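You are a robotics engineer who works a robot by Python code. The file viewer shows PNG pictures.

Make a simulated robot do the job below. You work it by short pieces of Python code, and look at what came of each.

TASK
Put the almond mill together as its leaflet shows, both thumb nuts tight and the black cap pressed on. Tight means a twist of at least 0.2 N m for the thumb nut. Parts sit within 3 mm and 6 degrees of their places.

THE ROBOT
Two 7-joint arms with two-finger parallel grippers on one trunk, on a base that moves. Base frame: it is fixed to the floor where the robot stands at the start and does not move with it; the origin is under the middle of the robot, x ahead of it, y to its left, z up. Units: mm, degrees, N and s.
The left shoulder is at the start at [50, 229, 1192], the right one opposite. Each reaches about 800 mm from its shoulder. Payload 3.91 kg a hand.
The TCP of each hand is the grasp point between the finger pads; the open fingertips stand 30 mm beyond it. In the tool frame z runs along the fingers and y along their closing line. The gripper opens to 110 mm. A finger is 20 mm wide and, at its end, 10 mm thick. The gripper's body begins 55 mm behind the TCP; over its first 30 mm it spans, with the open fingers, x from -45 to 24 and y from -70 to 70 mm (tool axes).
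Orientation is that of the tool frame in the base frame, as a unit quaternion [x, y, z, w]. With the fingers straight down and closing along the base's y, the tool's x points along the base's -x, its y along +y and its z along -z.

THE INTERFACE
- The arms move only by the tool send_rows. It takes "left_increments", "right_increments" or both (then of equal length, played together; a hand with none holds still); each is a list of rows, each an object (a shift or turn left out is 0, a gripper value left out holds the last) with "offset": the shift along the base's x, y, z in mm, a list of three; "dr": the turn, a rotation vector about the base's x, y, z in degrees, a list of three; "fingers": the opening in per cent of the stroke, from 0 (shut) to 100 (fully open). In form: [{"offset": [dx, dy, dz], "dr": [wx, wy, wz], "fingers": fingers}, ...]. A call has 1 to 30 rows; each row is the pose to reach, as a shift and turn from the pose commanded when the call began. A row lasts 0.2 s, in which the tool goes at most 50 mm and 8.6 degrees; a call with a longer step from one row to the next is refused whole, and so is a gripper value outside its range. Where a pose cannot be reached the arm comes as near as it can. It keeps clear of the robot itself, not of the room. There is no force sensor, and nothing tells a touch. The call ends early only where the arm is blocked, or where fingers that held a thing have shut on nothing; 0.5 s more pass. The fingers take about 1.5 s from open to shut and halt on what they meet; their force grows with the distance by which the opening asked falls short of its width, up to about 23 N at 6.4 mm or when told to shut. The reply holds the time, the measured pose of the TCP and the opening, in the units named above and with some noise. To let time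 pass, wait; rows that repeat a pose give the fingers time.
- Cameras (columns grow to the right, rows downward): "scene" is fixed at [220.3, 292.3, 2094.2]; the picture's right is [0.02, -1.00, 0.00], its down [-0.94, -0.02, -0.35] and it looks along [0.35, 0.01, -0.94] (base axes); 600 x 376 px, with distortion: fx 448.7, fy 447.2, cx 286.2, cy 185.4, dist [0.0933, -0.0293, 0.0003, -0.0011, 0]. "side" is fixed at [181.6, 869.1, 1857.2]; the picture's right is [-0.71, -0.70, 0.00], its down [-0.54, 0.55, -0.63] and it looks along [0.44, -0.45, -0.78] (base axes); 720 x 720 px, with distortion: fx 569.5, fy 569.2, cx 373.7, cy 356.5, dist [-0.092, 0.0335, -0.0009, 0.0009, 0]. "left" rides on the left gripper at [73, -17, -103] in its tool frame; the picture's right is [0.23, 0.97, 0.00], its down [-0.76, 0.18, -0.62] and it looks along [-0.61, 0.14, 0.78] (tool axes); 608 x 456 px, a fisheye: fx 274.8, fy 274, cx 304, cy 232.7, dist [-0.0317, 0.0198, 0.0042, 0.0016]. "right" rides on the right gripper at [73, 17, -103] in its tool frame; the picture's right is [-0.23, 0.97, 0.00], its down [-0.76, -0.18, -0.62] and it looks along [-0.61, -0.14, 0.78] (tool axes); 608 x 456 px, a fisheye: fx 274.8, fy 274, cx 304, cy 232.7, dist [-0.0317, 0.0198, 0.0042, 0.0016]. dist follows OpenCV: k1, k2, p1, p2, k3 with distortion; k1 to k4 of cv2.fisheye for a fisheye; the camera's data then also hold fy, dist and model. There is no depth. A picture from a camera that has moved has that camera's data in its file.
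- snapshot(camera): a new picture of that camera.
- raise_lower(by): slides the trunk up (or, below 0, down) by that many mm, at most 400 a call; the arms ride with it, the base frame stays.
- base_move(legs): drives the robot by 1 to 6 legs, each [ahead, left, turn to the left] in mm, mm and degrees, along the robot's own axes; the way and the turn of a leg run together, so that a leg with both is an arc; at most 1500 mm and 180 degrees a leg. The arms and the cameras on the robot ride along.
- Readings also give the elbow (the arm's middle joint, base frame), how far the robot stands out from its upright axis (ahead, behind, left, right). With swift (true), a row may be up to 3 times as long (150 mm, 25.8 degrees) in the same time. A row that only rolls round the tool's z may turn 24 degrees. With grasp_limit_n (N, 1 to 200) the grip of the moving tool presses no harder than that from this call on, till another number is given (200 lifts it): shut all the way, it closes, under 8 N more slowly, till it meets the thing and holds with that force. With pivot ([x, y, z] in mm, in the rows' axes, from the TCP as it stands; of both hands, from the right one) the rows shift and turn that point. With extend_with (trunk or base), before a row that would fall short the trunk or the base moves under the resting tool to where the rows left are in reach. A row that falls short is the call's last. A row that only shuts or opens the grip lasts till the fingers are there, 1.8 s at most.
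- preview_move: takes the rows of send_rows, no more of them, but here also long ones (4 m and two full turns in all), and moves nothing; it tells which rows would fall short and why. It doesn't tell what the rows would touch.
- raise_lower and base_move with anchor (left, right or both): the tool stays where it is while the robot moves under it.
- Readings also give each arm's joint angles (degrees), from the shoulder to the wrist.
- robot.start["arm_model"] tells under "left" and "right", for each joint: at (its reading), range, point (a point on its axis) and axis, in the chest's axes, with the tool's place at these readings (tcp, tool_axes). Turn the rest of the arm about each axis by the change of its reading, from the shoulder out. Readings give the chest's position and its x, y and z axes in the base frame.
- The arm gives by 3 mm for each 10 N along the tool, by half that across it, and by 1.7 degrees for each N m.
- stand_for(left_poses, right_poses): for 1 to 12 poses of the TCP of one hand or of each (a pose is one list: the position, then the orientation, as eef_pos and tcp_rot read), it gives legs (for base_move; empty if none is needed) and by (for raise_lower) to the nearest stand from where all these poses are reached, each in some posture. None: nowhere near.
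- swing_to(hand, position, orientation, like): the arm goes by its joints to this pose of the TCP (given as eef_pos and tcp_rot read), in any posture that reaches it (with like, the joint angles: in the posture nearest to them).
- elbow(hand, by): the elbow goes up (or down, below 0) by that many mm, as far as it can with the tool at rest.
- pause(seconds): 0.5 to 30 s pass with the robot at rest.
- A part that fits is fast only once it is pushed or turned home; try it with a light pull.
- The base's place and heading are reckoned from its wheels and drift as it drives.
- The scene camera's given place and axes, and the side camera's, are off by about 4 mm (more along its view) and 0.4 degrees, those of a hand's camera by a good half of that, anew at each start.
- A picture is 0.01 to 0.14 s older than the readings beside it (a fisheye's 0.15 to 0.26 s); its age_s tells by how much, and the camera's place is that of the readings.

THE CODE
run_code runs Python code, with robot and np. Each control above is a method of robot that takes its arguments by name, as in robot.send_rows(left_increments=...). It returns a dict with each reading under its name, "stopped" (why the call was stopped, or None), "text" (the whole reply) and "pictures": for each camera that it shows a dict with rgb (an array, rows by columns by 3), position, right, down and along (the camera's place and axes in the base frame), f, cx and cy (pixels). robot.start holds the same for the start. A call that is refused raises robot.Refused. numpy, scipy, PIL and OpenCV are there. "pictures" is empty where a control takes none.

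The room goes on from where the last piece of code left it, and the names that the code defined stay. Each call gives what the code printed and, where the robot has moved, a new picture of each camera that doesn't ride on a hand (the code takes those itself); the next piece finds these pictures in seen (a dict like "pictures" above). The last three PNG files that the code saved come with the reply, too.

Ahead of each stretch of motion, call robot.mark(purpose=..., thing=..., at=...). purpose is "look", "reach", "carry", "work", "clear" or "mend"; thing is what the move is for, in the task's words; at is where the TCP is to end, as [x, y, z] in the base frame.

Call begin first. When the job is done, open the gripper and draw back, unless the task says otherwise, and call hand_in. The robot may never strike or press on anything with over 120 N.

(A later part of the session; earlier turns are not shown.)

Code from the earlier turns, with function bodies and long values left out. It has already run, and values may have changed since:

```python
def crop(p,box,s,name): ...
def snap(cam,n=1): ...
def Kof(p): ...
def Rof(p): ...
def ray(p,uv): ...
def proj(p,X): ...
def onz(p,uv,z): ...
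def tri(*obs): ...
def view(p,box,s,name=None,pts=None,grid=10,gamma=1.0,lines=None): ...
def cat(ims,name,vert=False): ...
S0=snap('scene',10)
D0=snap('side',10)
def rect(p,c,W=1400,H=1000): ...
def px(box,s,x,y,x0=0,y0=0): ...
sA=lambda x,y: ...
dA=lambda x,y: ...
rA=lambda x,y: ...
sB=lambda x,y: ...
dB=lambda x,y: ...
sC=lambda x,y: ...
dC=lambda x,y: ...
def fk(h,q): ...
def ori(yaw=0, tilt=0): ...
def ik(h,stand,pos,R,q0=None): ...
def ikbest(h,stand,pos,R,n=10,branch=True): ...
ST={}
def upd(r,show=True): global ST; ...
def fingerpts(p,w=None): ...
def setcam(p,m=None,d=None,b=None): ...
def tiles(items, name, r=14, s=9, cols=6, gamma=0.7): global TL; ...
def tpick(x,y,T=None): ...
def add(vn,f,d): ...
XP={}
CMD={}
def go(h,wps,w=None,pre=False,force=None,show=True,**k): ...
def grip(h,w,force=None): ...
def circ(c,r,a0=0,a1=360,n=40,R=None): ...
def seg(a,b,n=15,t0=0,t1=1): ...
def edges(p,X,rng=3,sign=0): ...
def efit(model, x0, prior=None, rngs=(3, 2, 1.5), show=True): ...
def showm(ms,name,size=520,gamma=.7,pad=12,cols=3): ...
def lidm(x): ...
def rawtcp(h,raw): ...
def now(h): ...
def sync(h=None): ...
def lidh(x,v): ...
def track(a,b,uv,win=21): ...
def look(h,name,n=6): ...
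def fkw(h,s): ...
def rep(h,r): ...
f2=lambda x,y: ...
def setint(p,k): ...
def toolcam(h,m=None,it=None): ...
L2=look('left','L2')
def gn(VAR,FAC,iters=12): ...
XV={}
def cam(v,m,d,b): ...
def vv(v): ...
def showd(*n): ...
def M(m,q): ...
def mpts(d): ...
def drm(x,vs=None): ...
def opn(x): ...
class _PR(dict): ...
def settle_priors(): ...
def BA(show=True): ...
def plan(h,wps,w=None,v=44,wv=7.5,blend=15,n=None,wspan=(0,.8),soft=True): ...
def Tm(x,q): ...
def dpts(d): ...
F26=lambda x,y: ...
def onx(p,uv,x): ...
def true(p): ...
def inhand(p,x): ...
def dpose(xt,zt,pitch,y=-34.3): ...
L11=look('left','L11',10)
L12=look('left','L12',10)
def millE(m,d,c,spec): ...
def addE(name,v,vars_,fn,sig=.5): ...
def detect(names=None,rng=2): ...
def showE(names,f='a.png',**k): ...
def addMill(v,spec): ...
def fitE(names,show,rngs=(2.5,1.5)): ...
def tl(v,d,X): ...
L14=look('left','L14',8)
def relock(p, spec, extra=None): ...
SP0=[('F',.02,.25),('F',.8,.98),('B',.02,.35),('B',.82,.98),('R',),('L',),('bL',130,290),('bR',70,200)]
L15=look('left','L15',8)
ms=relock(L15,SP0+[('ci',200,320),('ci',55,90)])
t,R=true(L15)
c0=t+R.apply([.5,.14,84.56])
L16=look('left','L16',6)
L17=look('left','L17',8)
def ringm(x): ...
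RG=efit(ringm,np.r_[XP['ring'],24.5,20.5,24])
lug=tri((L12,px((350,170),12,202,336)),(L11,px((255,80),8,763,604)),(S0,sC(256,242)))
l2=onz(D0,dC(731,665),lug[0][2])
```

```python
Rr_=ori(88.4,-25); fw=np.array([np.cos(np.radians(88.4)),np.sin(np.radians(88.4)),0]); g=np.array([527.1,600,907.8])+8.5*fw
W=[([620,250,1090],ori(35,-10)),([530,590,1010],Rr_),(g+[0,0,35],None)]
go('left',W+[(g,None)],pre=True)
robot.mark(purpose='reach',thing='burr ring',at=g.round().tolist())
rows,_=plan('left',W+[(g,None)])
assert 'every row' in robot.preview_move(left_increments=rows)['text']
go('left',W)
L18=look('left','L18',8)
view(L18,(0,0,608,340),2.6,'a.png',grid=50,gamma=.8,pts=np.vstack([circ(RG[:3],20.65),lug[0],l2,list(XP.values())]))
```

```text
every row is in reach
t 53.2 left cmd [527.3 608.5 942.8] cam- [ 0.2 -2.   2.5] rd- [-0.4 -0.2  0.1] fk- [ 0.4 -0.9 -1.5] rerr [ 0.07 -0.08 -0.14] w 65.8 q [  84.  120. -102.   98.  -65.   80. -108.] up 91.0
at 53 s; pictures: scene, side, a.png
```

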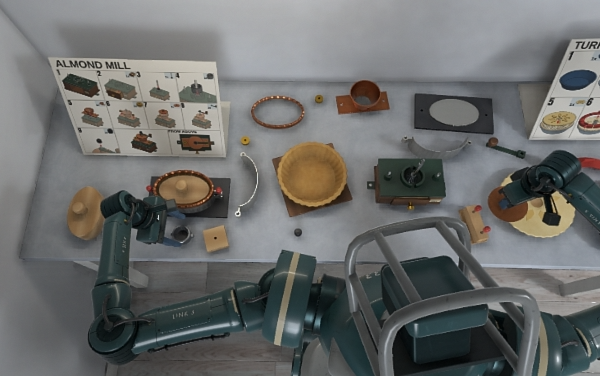

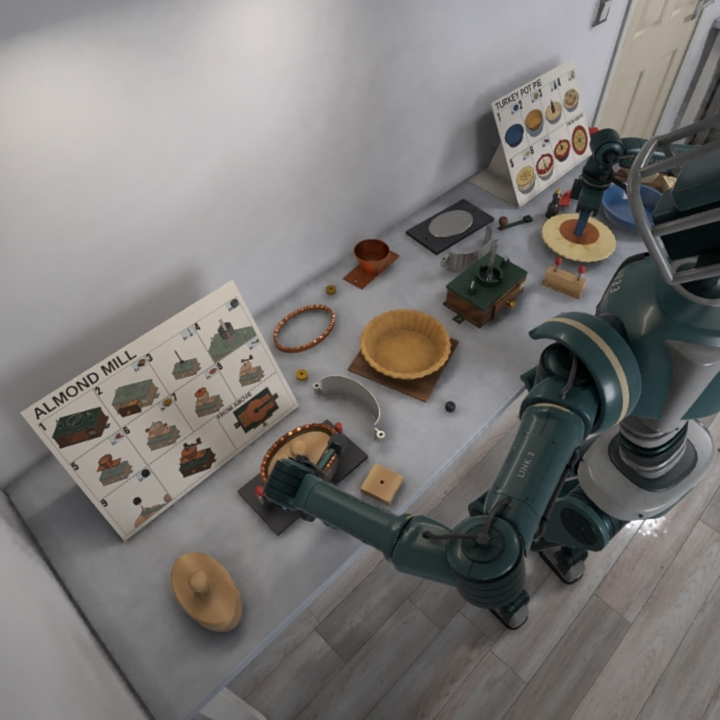

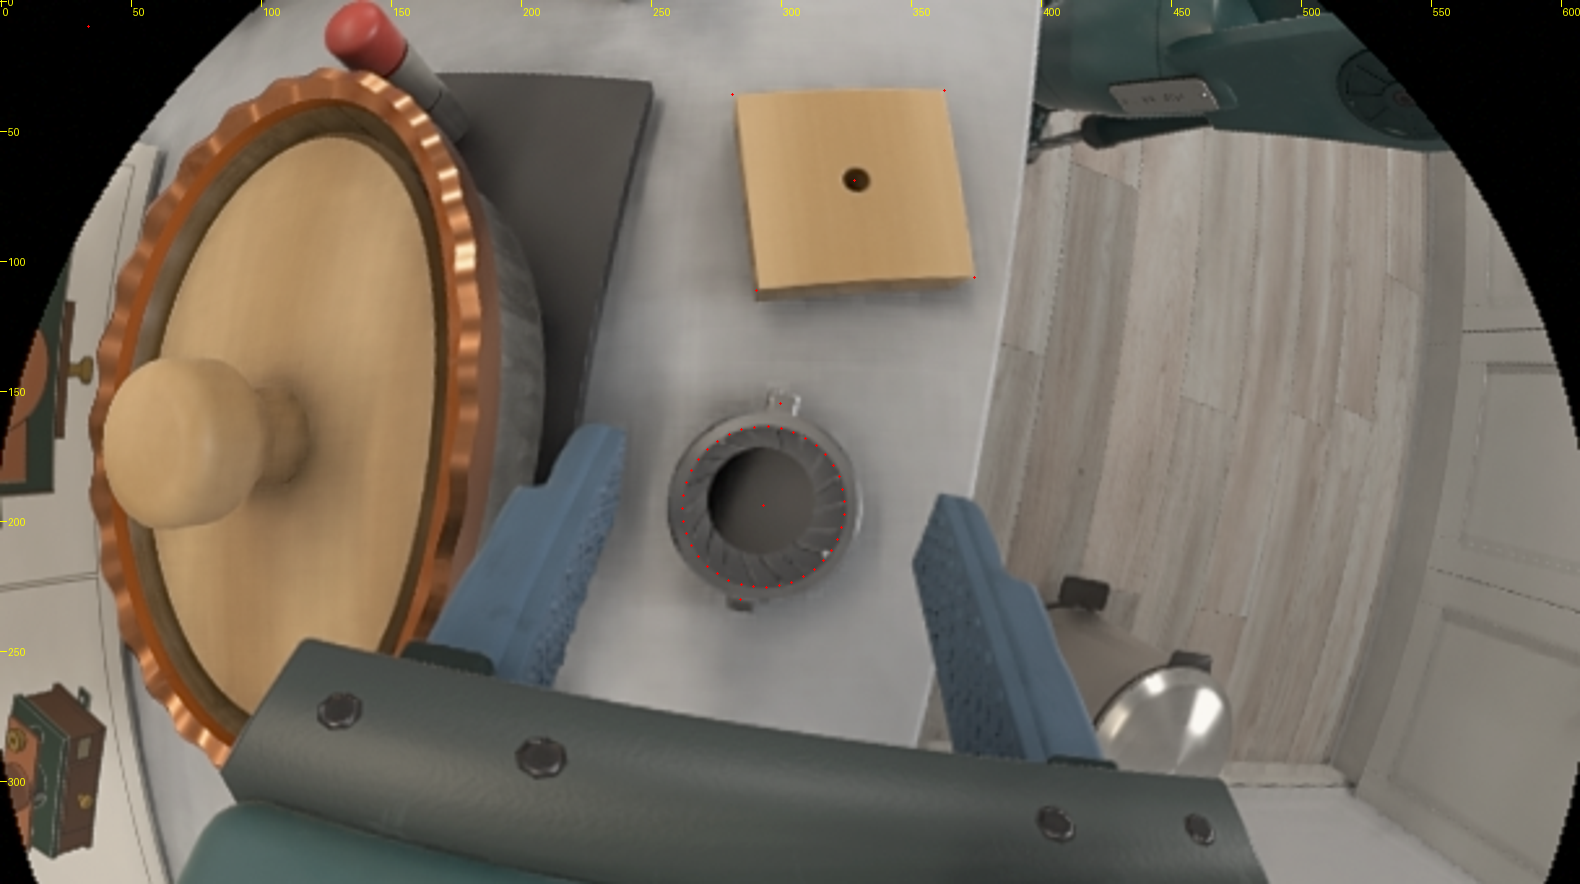

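```python
add('L18',F26,{'blk2':(735,95),'blk3':(944,90),'blk4':(975,278),'blk1':(758,291)})
go('left',[(g+[-.3,0,0],None)],w=58,soft=False,v=25)
grip('left',0)
L19=look('left','L19',10)
cat([view(L18,(235,135,355,255),6,gamma=1),view(L19,(230,135,360,265),6,gamma=1,pts=np.vstack([circ(RG[:3],20.65),lug[0],l2]))],'a.png')
```

```text
t 54.3 left cmd [527.  608.5 907.8] cam- [-1.3 -0.5  1.4] rd- [-1.2  0.3  0. ] fk- [-0.1 -0.4 -1.6] rerr [ 0.1   0.15 -0.14] w 58.9 q [  86.  118. -109.   96.  -65.   75. -111.] up 91.0
t 55.3 left cmd [527.  608.5 907.8] cam- [-1.  -0.8  1.6] rd- [-0.9  0.   0.3] fk- [-0.1 -0.2 -1.3] rerr [ 0.13  0.21 -0.13] w 49.6 q [  86.  118. -109.   96.  -65.   75. -111.] up 91.0
at 55 s; pictures: scene, side, a.png
```

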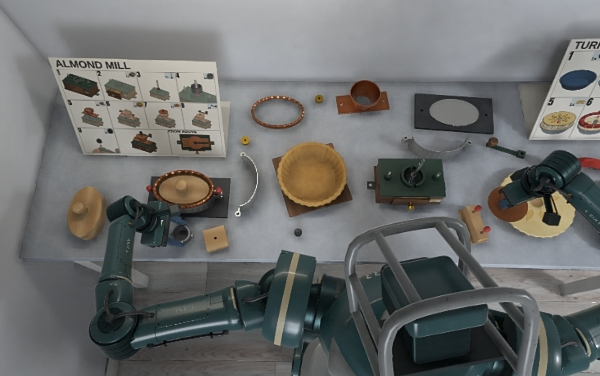

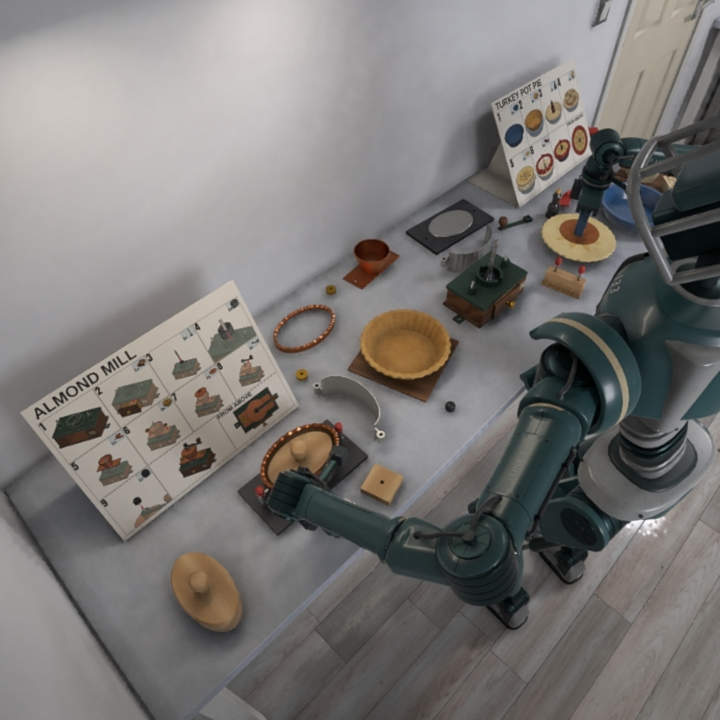

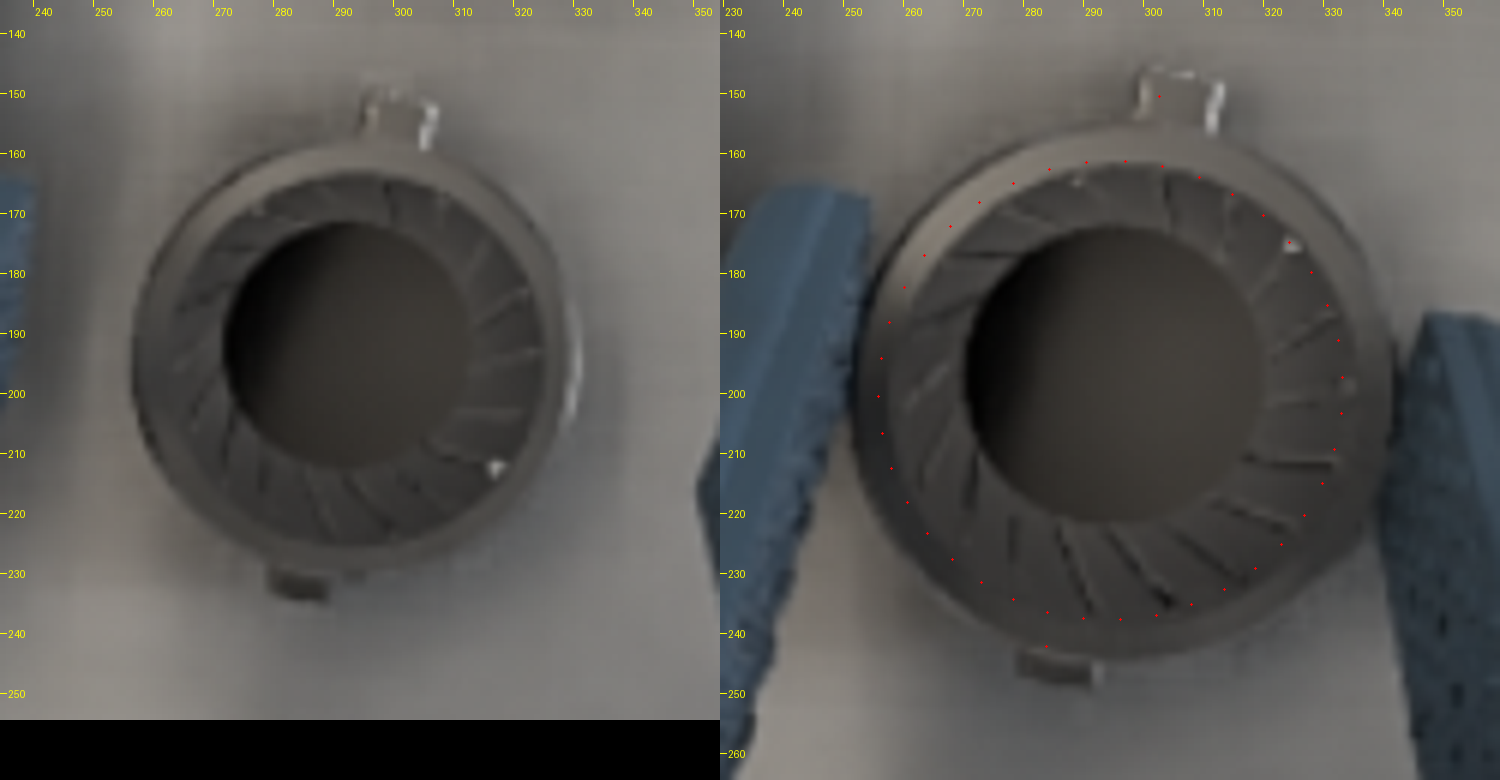

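```python
Rm=ori(.3,-25); tg=np.array([689.1+8.5,-34.0,0])
W=[(g+[0,-5,110],None),([620,260,1115],ori(40,-25)),(tg+[0,0,1122],Rm),(tg+[0,0,1100],None)]
rows,_=plan('left',W+[(tg+[0,0,972],None)]); txt=robot.preview_move(left_increments=rows)['text']; print(txt,len(rows))
assert 'every row' in txt
robot.mark(purpose='carry',thing='burr ring over the shaft into the collar',at=[698,-34,972])
go('left',W,blend=8)
L20=look('left','L20',8)
view(L20,(130,50,470,300),4,'a.png',gamma=.8,pts=np.vstack([list(XP.values())]))
```

```text
every row is in reach 25
t 60.1 left cmd [ 697.6  -34.  1100. ] cam- [-0.2 -0.4  1.6] rd- [1.1 1.1 0. ] fk- [ 0.8  0.5 -0.7] rerr [-0.19 -0.27  0.07] w 49.6 q [  98.   -1.  -87.   49.  -63.  107. -112.] up 91.0
at 60 s; pictures: scene, side, a.png
```

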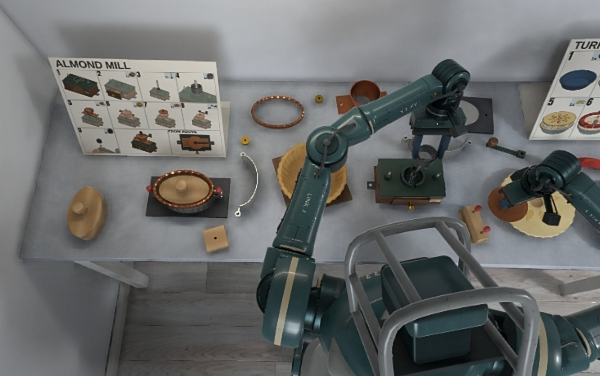

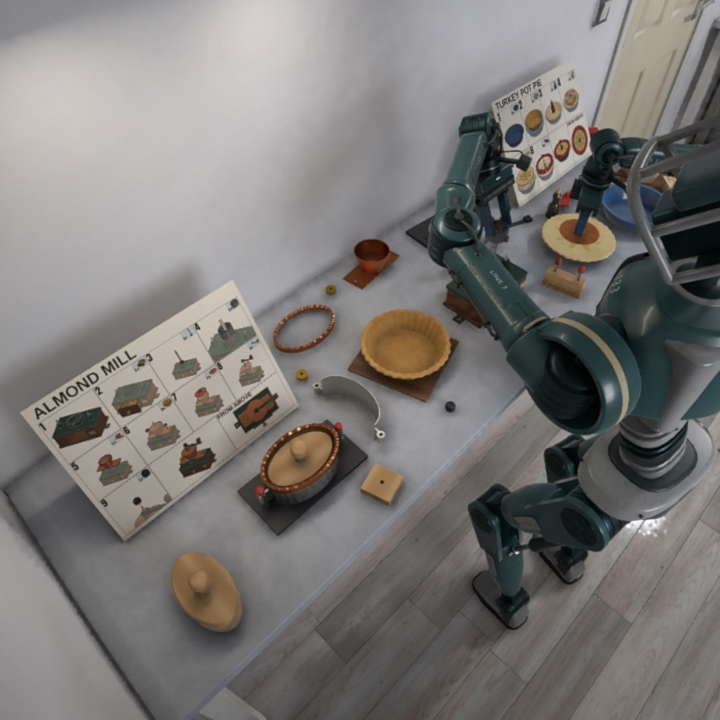

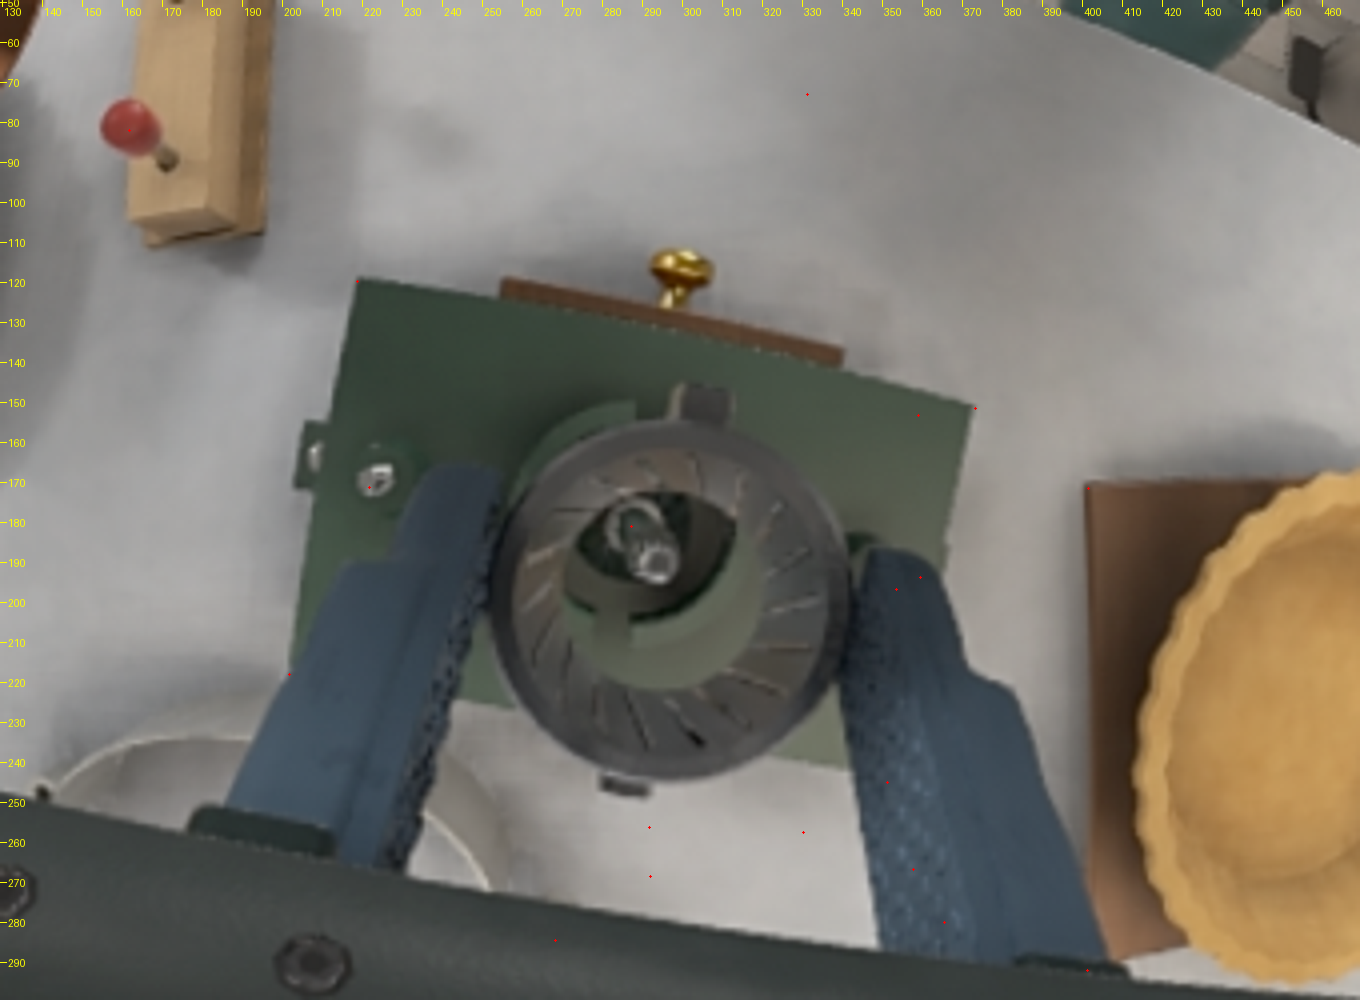

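```python
add('L20',lambda x,y:px((130,50),4,x,y),{'shaftM':(656,564),'pin1':(131,127),'bd2':(1088,486)})
addMill('L20',[('F',.02,.2),('F',.8,.98),('B',.32,.38),('B',.7,.9),('R',.03,.3),('R',.6,.9),('L',.03,.3)])
fitE(['millL20'],['mill','shaftM']); showd('L20')
assert np.hypot(*(XP['shaftM'][:2]-[689,-34]))<5
go('left',[(tg+[-.3,0,995],None)],v=35)
L21=look('left','L21',10)
view(L21,(130,50,470,300),4.4,'a.png',gamma=.8,pts=np.vstack([list(XP.values())]))
```

```text
chi2 593 dof 1422 left [ 0.58  2.86  2.32 -0.11  0.08  0.14] right [ 2.23 -0.4  -1.21  0.06 -0.14 -0.17] {0: array([ 2.32, -1.04,  0.02]), 1: array([-0., -0.,  0.])}
shaftM [ 688.92  -34.12 1046.21] +- [0.4 0.3 1.1] {}
mill [688.92 -34.17 923.63   0.28] +- [0.3 0.2 0.6 0.1] {}
milld [54.04 57.91 87.91 65.87 35.33  0.51] +- [0.1 0.1 0.1 0.1 0.5 0.3] {}
  L20 d [ 0.99  0.39  0.32  0.01 -0.01  0.04] true-cmd [1.44 0.76 1.1 ] [-0.18 -0.29  0.12]
t 61.6 left cmd [697.3 -34.  995. ] cam- [ 0.2 -0.   0.7] rd- [ 1.   0.1 -0.2] fk- [ 0.7  0.7 -1. ] rerr [-0.08 -0.14 -0.01] w 49.6 q [  88.   -0.  -91.   52.  -69.   98. -114.] up 91.0
at 62 s; pictures: scene, side, a.png
```

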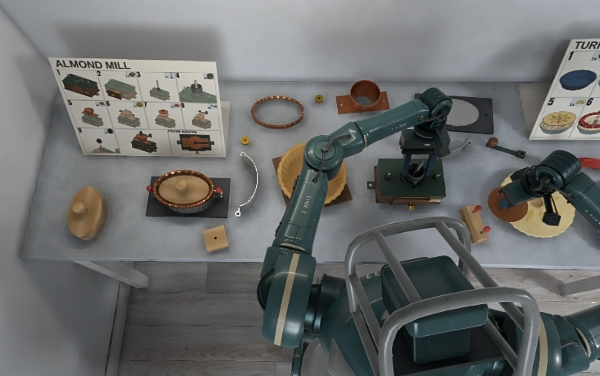

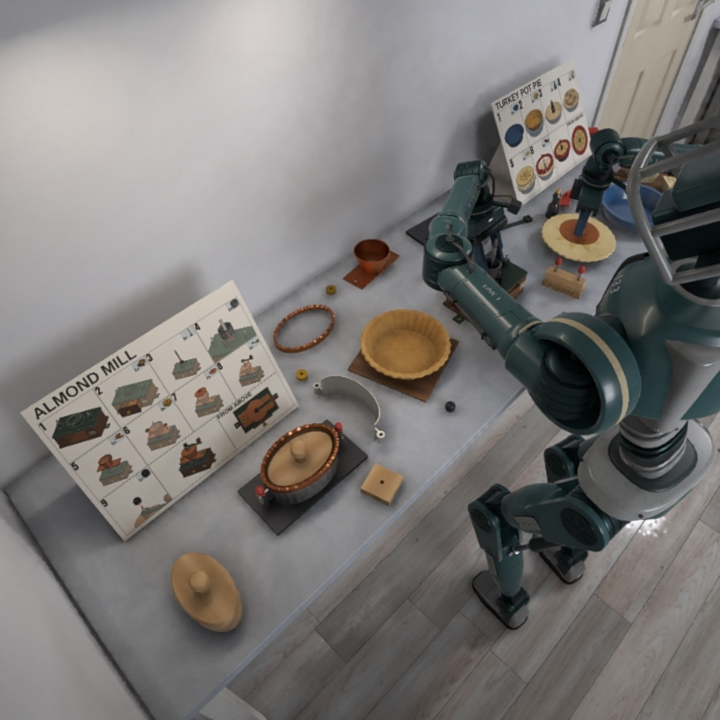

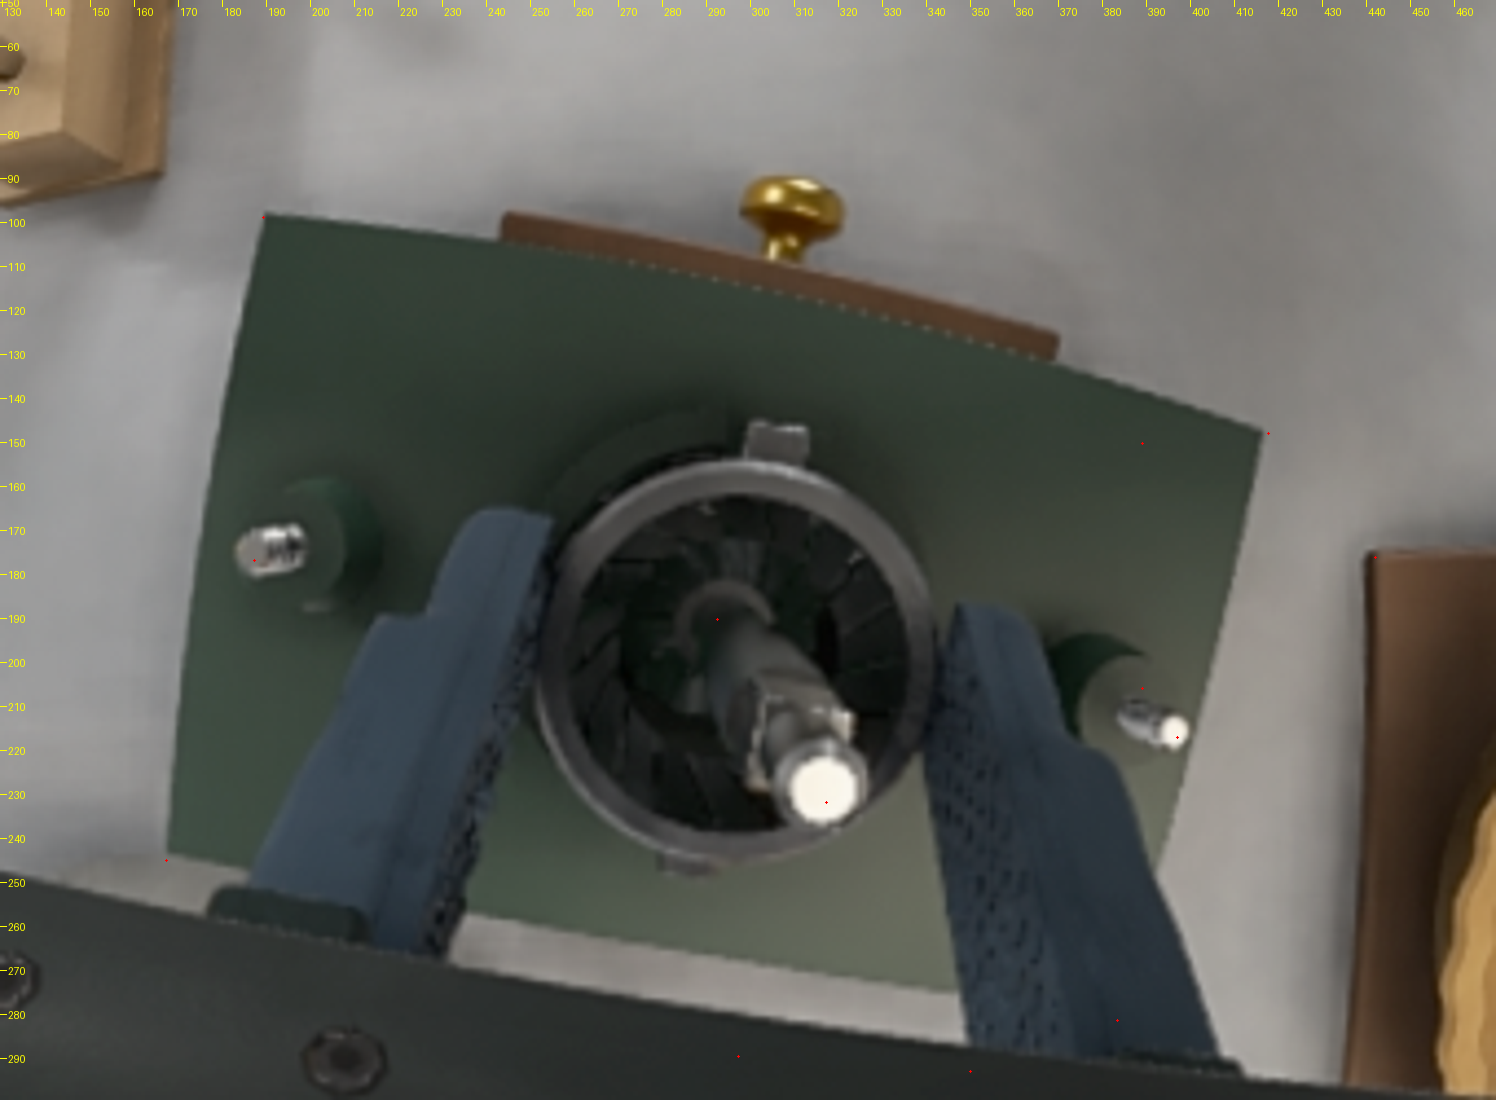

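```python
f21=lambda x,y:px((130,50),4.4,x,y)
add('L21',f21,{'shaftM':(824,790),'studL':(1175,732),'studR':(253,554),'bd2':(1374,553)})
addMill('L21',[('F',.02,.2),('F',.8,.98),('B',.02,.1),('B',.42,.9),('R',),('L',.03,.5),('bR',30,170),('bL',180,240)])
fitE(['millL21'],['mill','shaftM','stud']); showd('L21')
t,R=true(L21); c0=t+[-8.5,0,-21.5]
x=efit(lambda x:[(L21,circ(x[:3],x[3],50,370)),(L21,circ(x[:3]-[0,0,1],x[4],-60,-20,10)),(L21,circ(x[:3]-[0,0,1],x[4],200,250,10)),(L21,circ(x[:3]-[0,0,1],x[4],110,160,10))],np.r_[c0,20.8,25],[3,3,1,1,.3],rngs=(2.5,1.5))
a=onz(L21,[f21(778,426),f21(688,874)],x[2]-13); print(a,a.mean(0),np.degrees(np.arctan2(*(a[1]-a[0])[1::-1])))
n=onz(L2,[px((95,0),7,*q) for q in((547,222),(629,224),(500,702),(578,708))],XV['mill'][2]+17.3); print(n)
RC=x
```

```text
chi2 615 dof 1506 left [ 0.58  2.89  2.21 -0.1   0.09  0.15] right [ 2.22 -0.42 -1.33  0.05 -0.12 -0.17] {0: array([ 2.38, -1.03,  0.01]), 1: array([-0., -0.,  0.])}
studL [688.57  31.66 959.14] +- [0.3 0.3 0.7] {'L2': 0.9}
studR [ 689.12 -100.1   959.13] +- [0.3 0.3 0.7] {'L1': 1.0, 'L2': 0.8}
shaftM [ 688.82  -34.02 1046.57] +- [0.4 0.3 1. ] {}
mill [688.84 -34.22 923.67   0.26] +- [0.3 0.2 0.5 0. ] {}
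milld [54.03 57.87 87.9  65.87 35.46  0.51] +- [0.1 0.1 0.1 0.1 0.5 0.3] {}
  L21 d [ 0.52  0.34  0.91  0.02 -0.01  0.07] true-cmd [1.1  0.36 1.17] [-0.06 -0.16  0.06]
[690.68 -33.65 974.82  20.8   25.08] +- [0.11 0.1  0.88 0.13 0.16] med px 0.11 n [37, 8, 10, 10]
[[660.042 -34.093 961.825]
 [721.176 -33.429 961.825]] [690.609 -33.761 961.825] 0.6220607744757692
[[657.682 -40.51  940.969]
 [657.756 -29.525 940.969]
 [720.545 -40.797 940.969]
 [720.571 -29.39  940.969]]
at 62 s; pictures: none, as the robot has not moved
```

```python
p=CMD['left'][0]+[-1.75,-.5,0]
r=go('left',[(p-[0,0,1.5],None),(p-[0,0,12],None)],v=5,blend=1,soft=False)
if fkw('left',ST)[2]-CMD['left'][0][2]<1.5: go('left',[(p-[0,0,23.8],None)],v=8)
L22=look('left','L22',8)
ms=relock(L22,[('F',.02,.2),('F',.8,.98),('B',.45,.75),('R',),('L',.03,.5),('bR',30,170),('bL',180,240)])
t,R=true(L22); t1,R1_=true(L21); c0=t+R.apply(R1_.inv().apply(RC[:3]-t1)); print(c0)
x=efit(lambda x:[(L22,circ(x,20.8,70,350))],c0,[3,3,1])
view(L22,(130,50,470,300),4,'a.png',gamma=.6,pts=circ(c0,20.8))
```

```text
t 62.9 left cmd [695.6 -34.5 983. ] cam- [-1.5 -0.5  4. ] rd- [-0.6  0.3  2.7] fk- [-1.  -0.2  2.2] rerr [-0.1   0.11 -0.26] w 49.6 q [  87.   -0.  -91.   52.  -69.   98. -114.] up 91.0
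[0.34 0.24 0.19 0.02 0.01 0.19] +- [0.1  0.13 0.16 0.06 0.06 0.05] med px 0.14 n [10, 10, 0, 10, 9, 7, 5]
true [694.88 -34.36 986.55] true-cmd [-0.67  0.14  3.55] [-0.08  0.12 -0.07]
[687.055 -34.365 965.24 ]
[686.31 -34.4  965.63] +- [0.06 0.06 0.29] med px 0.1 n [39]
at 63 s; pictures: scene, side, a.png
```

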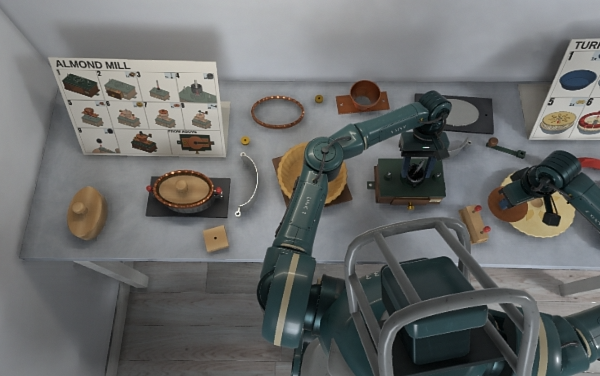

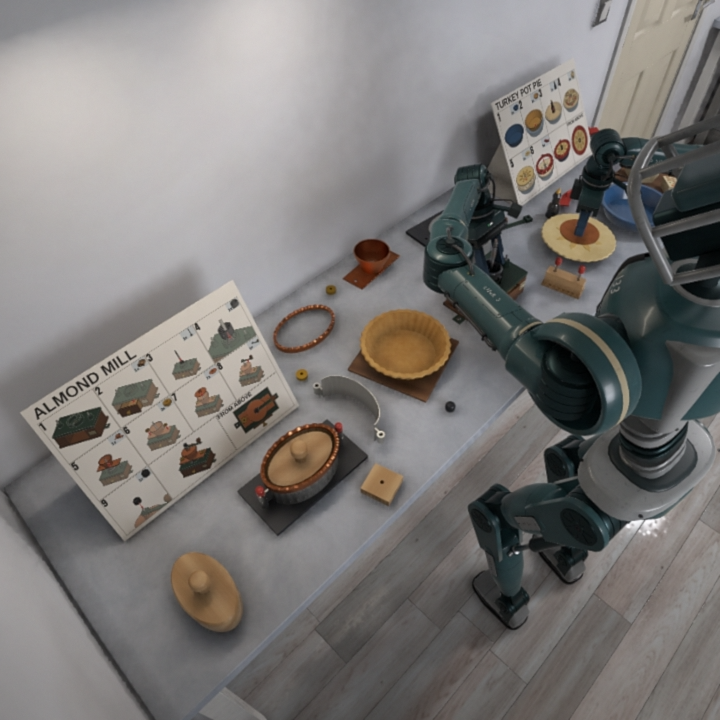

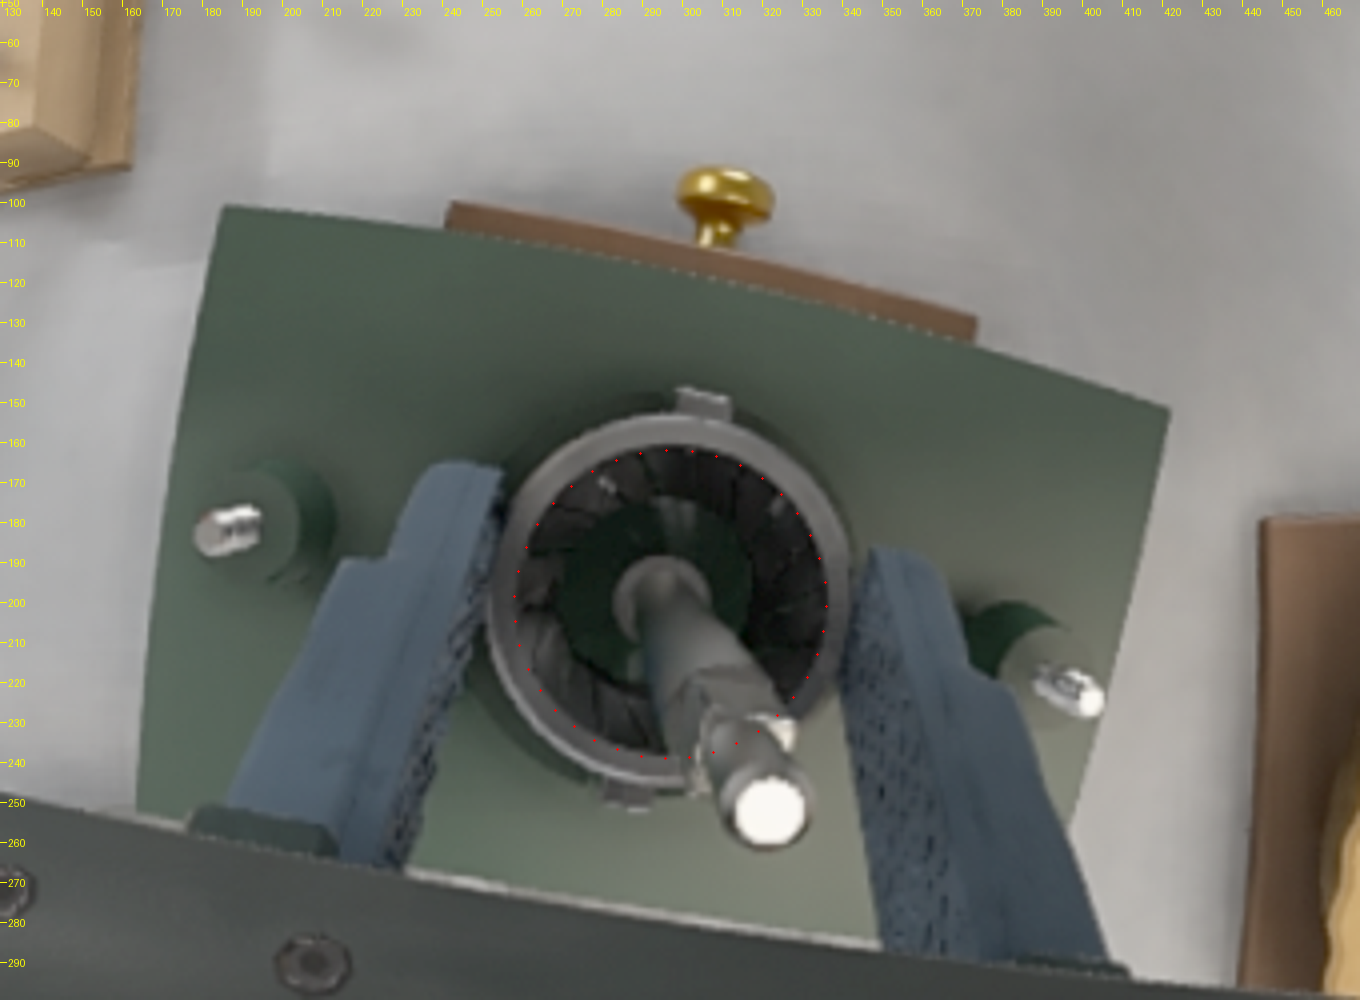

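```python
robot.mark(purpose='mend',thing='burr ring tipped on the collar',at=[698,-34,972])
go('left',[([695.3,-34.6,985.3],ori(.3,-27.5)),([697.8,-34.6,984.8],ori(.3,-30)),([697.9,-34.6,981],None)],v=6,wv=2,blend=.5)
SPr=[('F',.02,.2),('F',.8,.98),('R',.05,.85),('L',.03,.5),('bR',30,170),('bL',180,240)]
def ringchk(n):
    p=look('left',n,8); relock(p,SPr)
    t,R=true(p); c0=t+R.apply(IHr); print('expected',c0)
    x=efit(lambda x:[(p,circ(x,20.8,70,340))],c0,[3,3,1]); view(p,(130,50,470,300),4,'a.png',gamma=.6,pts=circ(c0,20.8)); return p,x
t,R=true(L22); IHr=R.inv().apply(x-t)
L23,x=ringchk('L23')
```

```text
t 64.5 left cmd [697.9 -34.6 981. ] cam- [-1.2 -0.1  2.2] rd- [-0.4  1.   0.8] fk- [-0.  -0.1 -0.2] rerr [0.06 0.03 0.05] w 49.6 q [  85.   -3.  -90.   44.  -67.  101. -118.] up 91.0
[ 1.64 -0.3  -0.51  0.    0.    0.04] +- [0.1  0.12 0.16 0.06 0.06 0.04] med px 0.12 n [10, 10, 10, 10, 6, 6]
true [698.76 -34.45 981.99] true-cmd [0.86 0.15 0.99] [0.06 0.04 0.09]
expected [688.43  -34.48  961.889]
[688.09 -34.44 961.43] +- [0.06 0.06 0.34] med px 0.08 n [36]
at 65 s; pictures: scene, side, a.png
```

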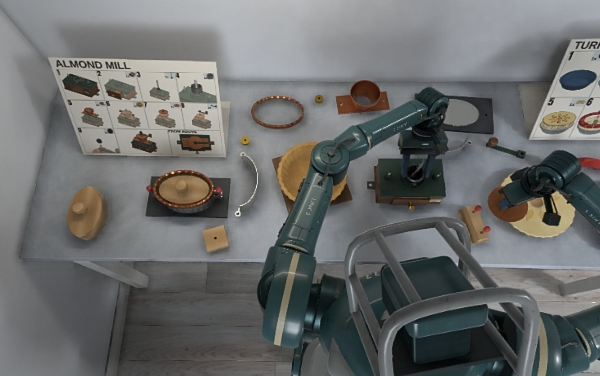

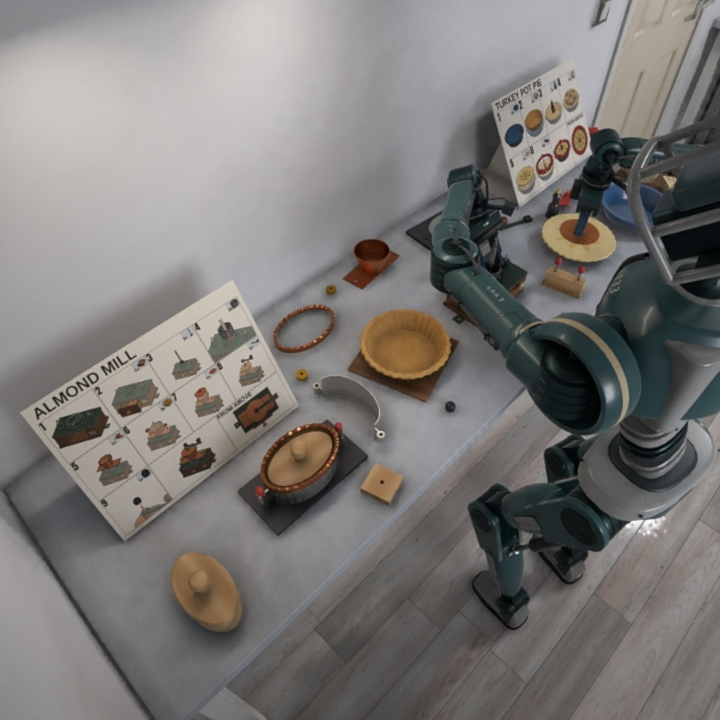

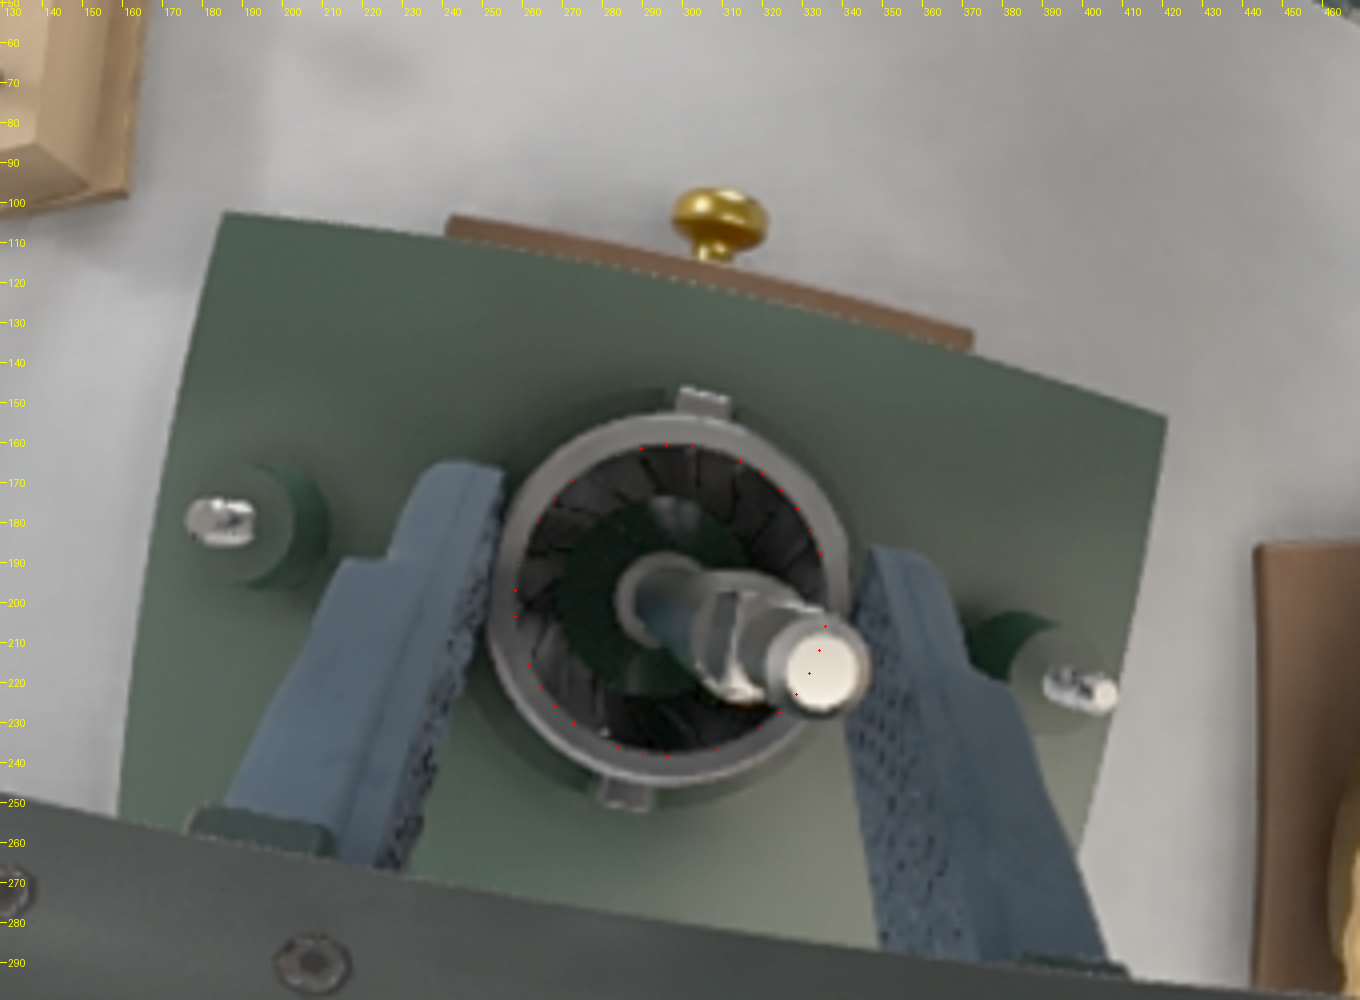

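```python
robot.mark(purpose='carry',thing='burr ring into the collar',at=[698,-34,972])
go('left',[([698.2,-34.5,971.3],None)],v=8,soft=False)
robot.mark(purpose='clear',thing='burr ring',at=[735,-34,1060])
grip('left',62)
L24,x=ringchk('L24')
```

```text
t 65.3 left cmd [698.2 -34.5 971.3] cam- [-0.2  0.6  5.1] rd- [-0.3  0.5  4. ] fk- [ 0.8 -0.4  3.2] rerr [-0.01  0.16  0.05] w 49.6 q [  85.   -4.  -91.   43.  -67.  101. -119.] up 91.0
t 66.0 left cmd [698.2 -34.5 971.3] cam- [-0.3 -2.4  4.5] rd- [ 0.7 -3.6  3.6] fk- [ 1.2 -2.5  3.6] rerr [-0.2   0.23 -0.02] w 60.3 q [  85.   -4.  -91.   42.  -67.  101. -120.] up 91.0
[ 1.16 -0.13  0.2   0.01  0.02  0.06] +- [0.1  0.13 0.16 0.06 0.06 0.05] med px 0.11 n [10, 10, 10, 10, 6, 5]
true [699.57 -37.62 975.54] true-cmd [ 1.37 -3.12  4.24] [-0.19  0.25  0.04]
expected [689.175 -37.73  955.477]
[689.27 -38.12 960.21] +- [0.12 0.09 0.5 ] med px 0.46 n [23]
at 66 s; pictures: scene, side, a.png
```

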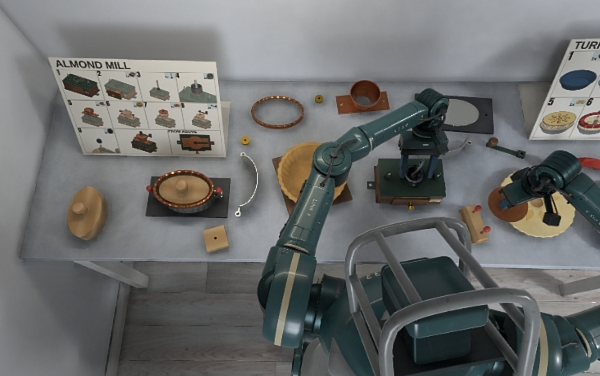

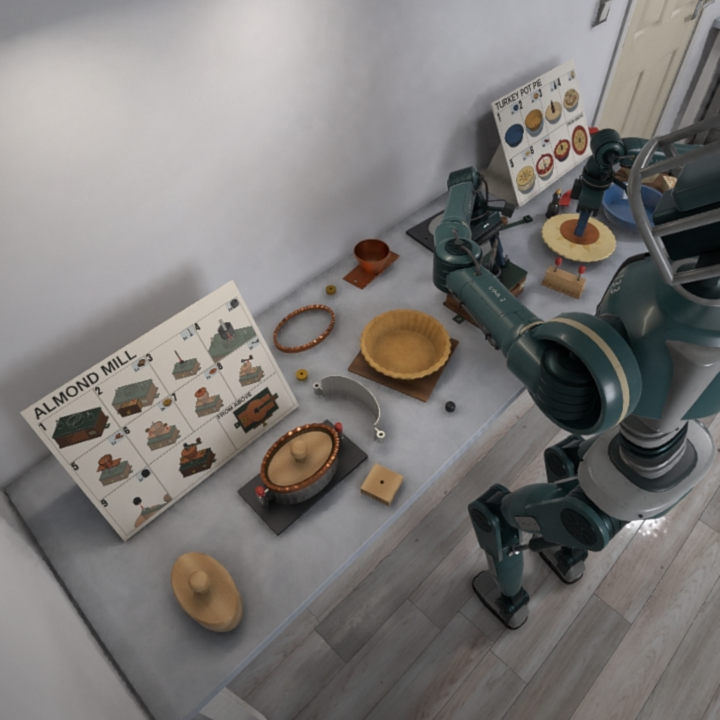

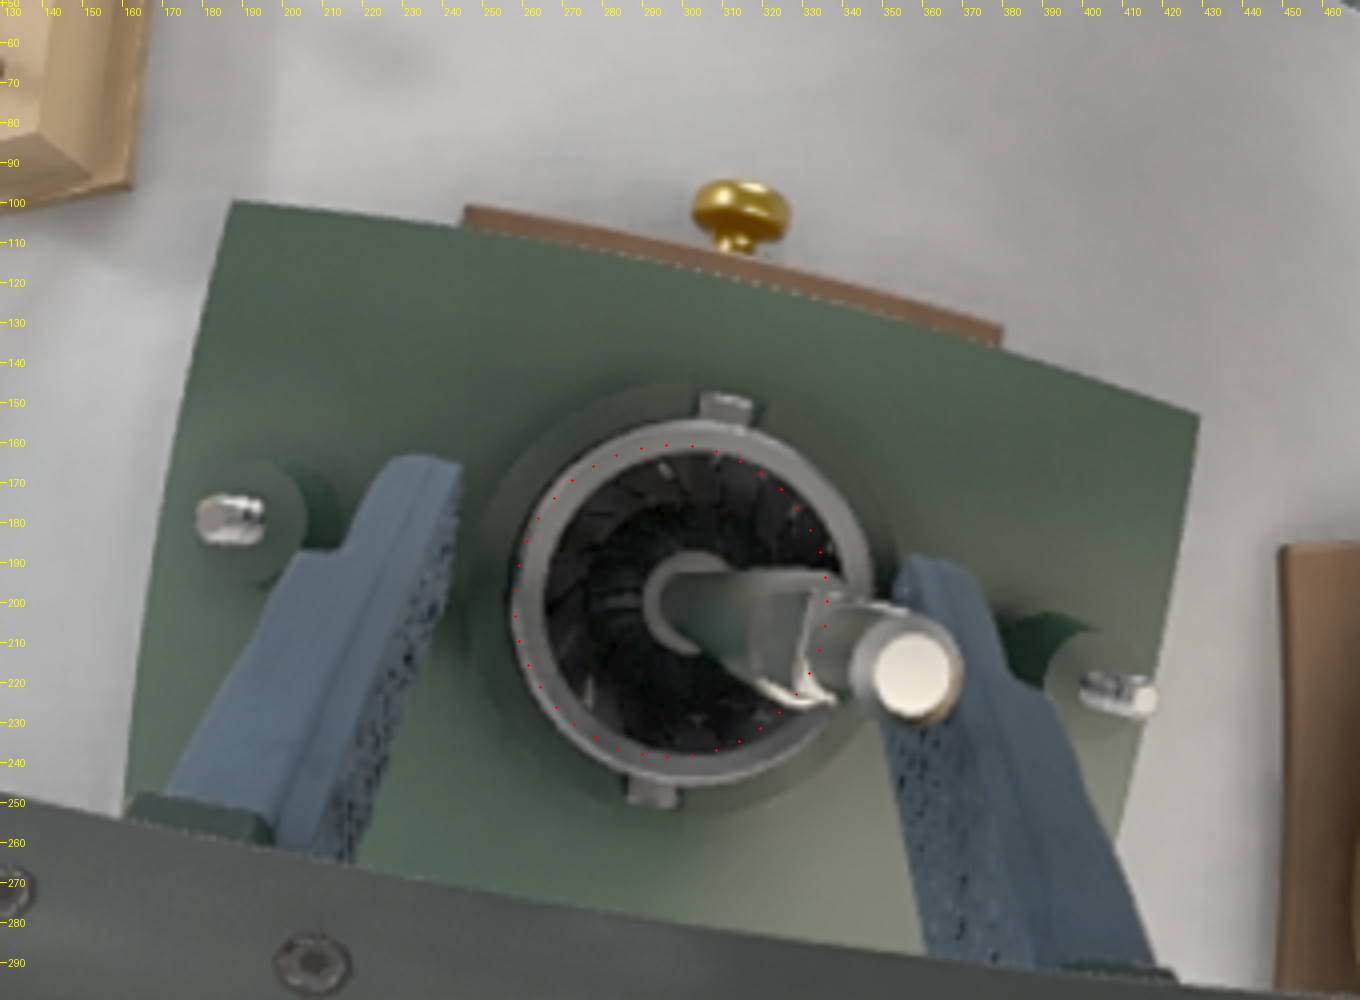

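```python
x=efit(lambda x:[(L24,circ(x,20.8,120,400))],[688.8,-34.2,951],[3,3,5])
print('ring on table',efit(lambda x:[(L19,circ(x,20.8,0,360))],RG[:3],[3,3,5]),L19['d'],XP['bd1'],XP['hop FL'],XP['hop holeL'],XP['hop holeR'],XP['hop rim'],XP['nutA'],XP['nutB'])
def hopm(x): return [(v,circ(x[:3],x[3],a,b)) for v,a,b in((S0,-90,90),(D0,-130,40),(L11,-110,10))]+[(L2,circ(x[:3],x[3]-x[4],135,225))]
HP=efit(hopm,np.r_[XP['hop rim'],46,2]); showm(hopm(HP),'a.png',size=500,cols=2,pad=25)
# leaflet close-up from the hand camera
view(L2,(520,205,608,400),6,'b.png',gamma=1,grid=0).rotate(180).save('b.png')
for stand in [(305,60,-18,1191),(315,60,-20,1191)]:
  for h,pos,R in(('left',[966,81,925],ori(7)),('left',[966,81,1060],ori(7)),('left',[972,217,893],ori(0)),('left',[972,217,893],ori(30)),('left',[824,442,893],ori(30)),('left',[689,-100,985],ori(0)),('right',[689,-34,1090],ori(0))): print(pos,*ikbest(h,stand,pos,R))
```

```text
[688.85 -34.14 952.63] +- [0.05 0.06 0.28] med px 0.09 n [40]
[525.79 600.32 888.03] +- [0.06 0.06 0.3 ] med px 0.1 n [36]
ring on table [525.786 600.321 888.029] [0. 0. 0. 0. 0. 0.] [585.991 302.182 863.629] [922.425 156.53  861.072] [957.447 146.473 861.121] [972.885  15.357 861.127] [964.372  81.224 917.457] [971.783 216.717 871.982] [823.586 440.539 871.953]
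[964.89  80.85 915.92  43.86   0.93] +- [0.32 0.19 0.23 0.24 0.51] med px 0.08 n [40, 40, 40, 40]
[966, 81, 925] [  84.569   22.064  -95.553   46.005  -88.355   81.055 -130.943] 0.0018510842961769421 [ 732.57   264.851 1161.118]
[966, 81, 1060] [ 100.8     22.207 -102.569   47.125  -76.966   90.701 -131.101] 0.0026383993282939 [ 729.798  266.903 1241.85 ]
[972, 217, 893] [  80.118   39.708  -93.275   54.334  -90.624   77.792 -147.088] 0.0030957749379907306 [ 715.055  359.614 1146.69 ]
[972, 217, 893] [  80.023   39.714  -93.07    54.333  -90.767   77.867 -117.093] 0.0008332821126435359 [ 714.989  359.66  1146.356]
[824, 442, 893] [  38.145   84.912  -53.798   92.103  -94.73    74.669 -125.565] 0.014888907171564554 [ 552.763  543.494 1163.95 ]
[689, -100, 985] [  97.871    8.728 -101.834   92.837  -82.615   79.097  -79.403] 0.0007620094708738469 [ 723.922  193.718 1229.264]
[689, -34, 1090] [ 113.633   10.047 -100.141   95.595  -67.225   82.503 -116.049] 0.001089966526295962 [ 541.399 -294.026 1311.566]
[966, 81, 925] [  85.031   28.216  -96.253   54.87   -88.639   80.459 -126.22 ] 0.0012889766113605972 [ 748.851  283.074 1164.298]
[966, 81, 1060] [ 102.23    28.185 -103.454   55.822  -76.848   89.854 -126.647] 0.002019568704675582 [ 744.894  284.756 1246.245]
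[972, 217, 893] [  79.858   45.591  -93.301   61.772  -91.314   77.369 -143.468] 0.0024254881818625324 [ 725.007  375.247 1149.09 ]
[972, 217, 893] [  79.663   45.601  -92.928   61.772  -91.543   77.51  -113.474] 0.0006856133831336233 [ 724.877  375.33  1148.45 ]
[824, 442, 893] [ -24.522   84.222   10.026   95.714  -96.874   76.08  -125.18 ] 0.003339716319658057 [ 551.929  546.106 1157.532]
[689, -100, 985] [  98.292   10.948 -102.102   96.461  -82.947   78.736  -76.046] 0.0006509134662184298 [ 740.96   190.816 1231.236]
[689, -34, 1090] [ 113.835    8.485  -99.588   96.144  -66.985   82.197 -115.93 ] 0.001118781893748706 [ 542.036 -294.198 1313.082]
at 66 s; pictures: a.png, b.png
```

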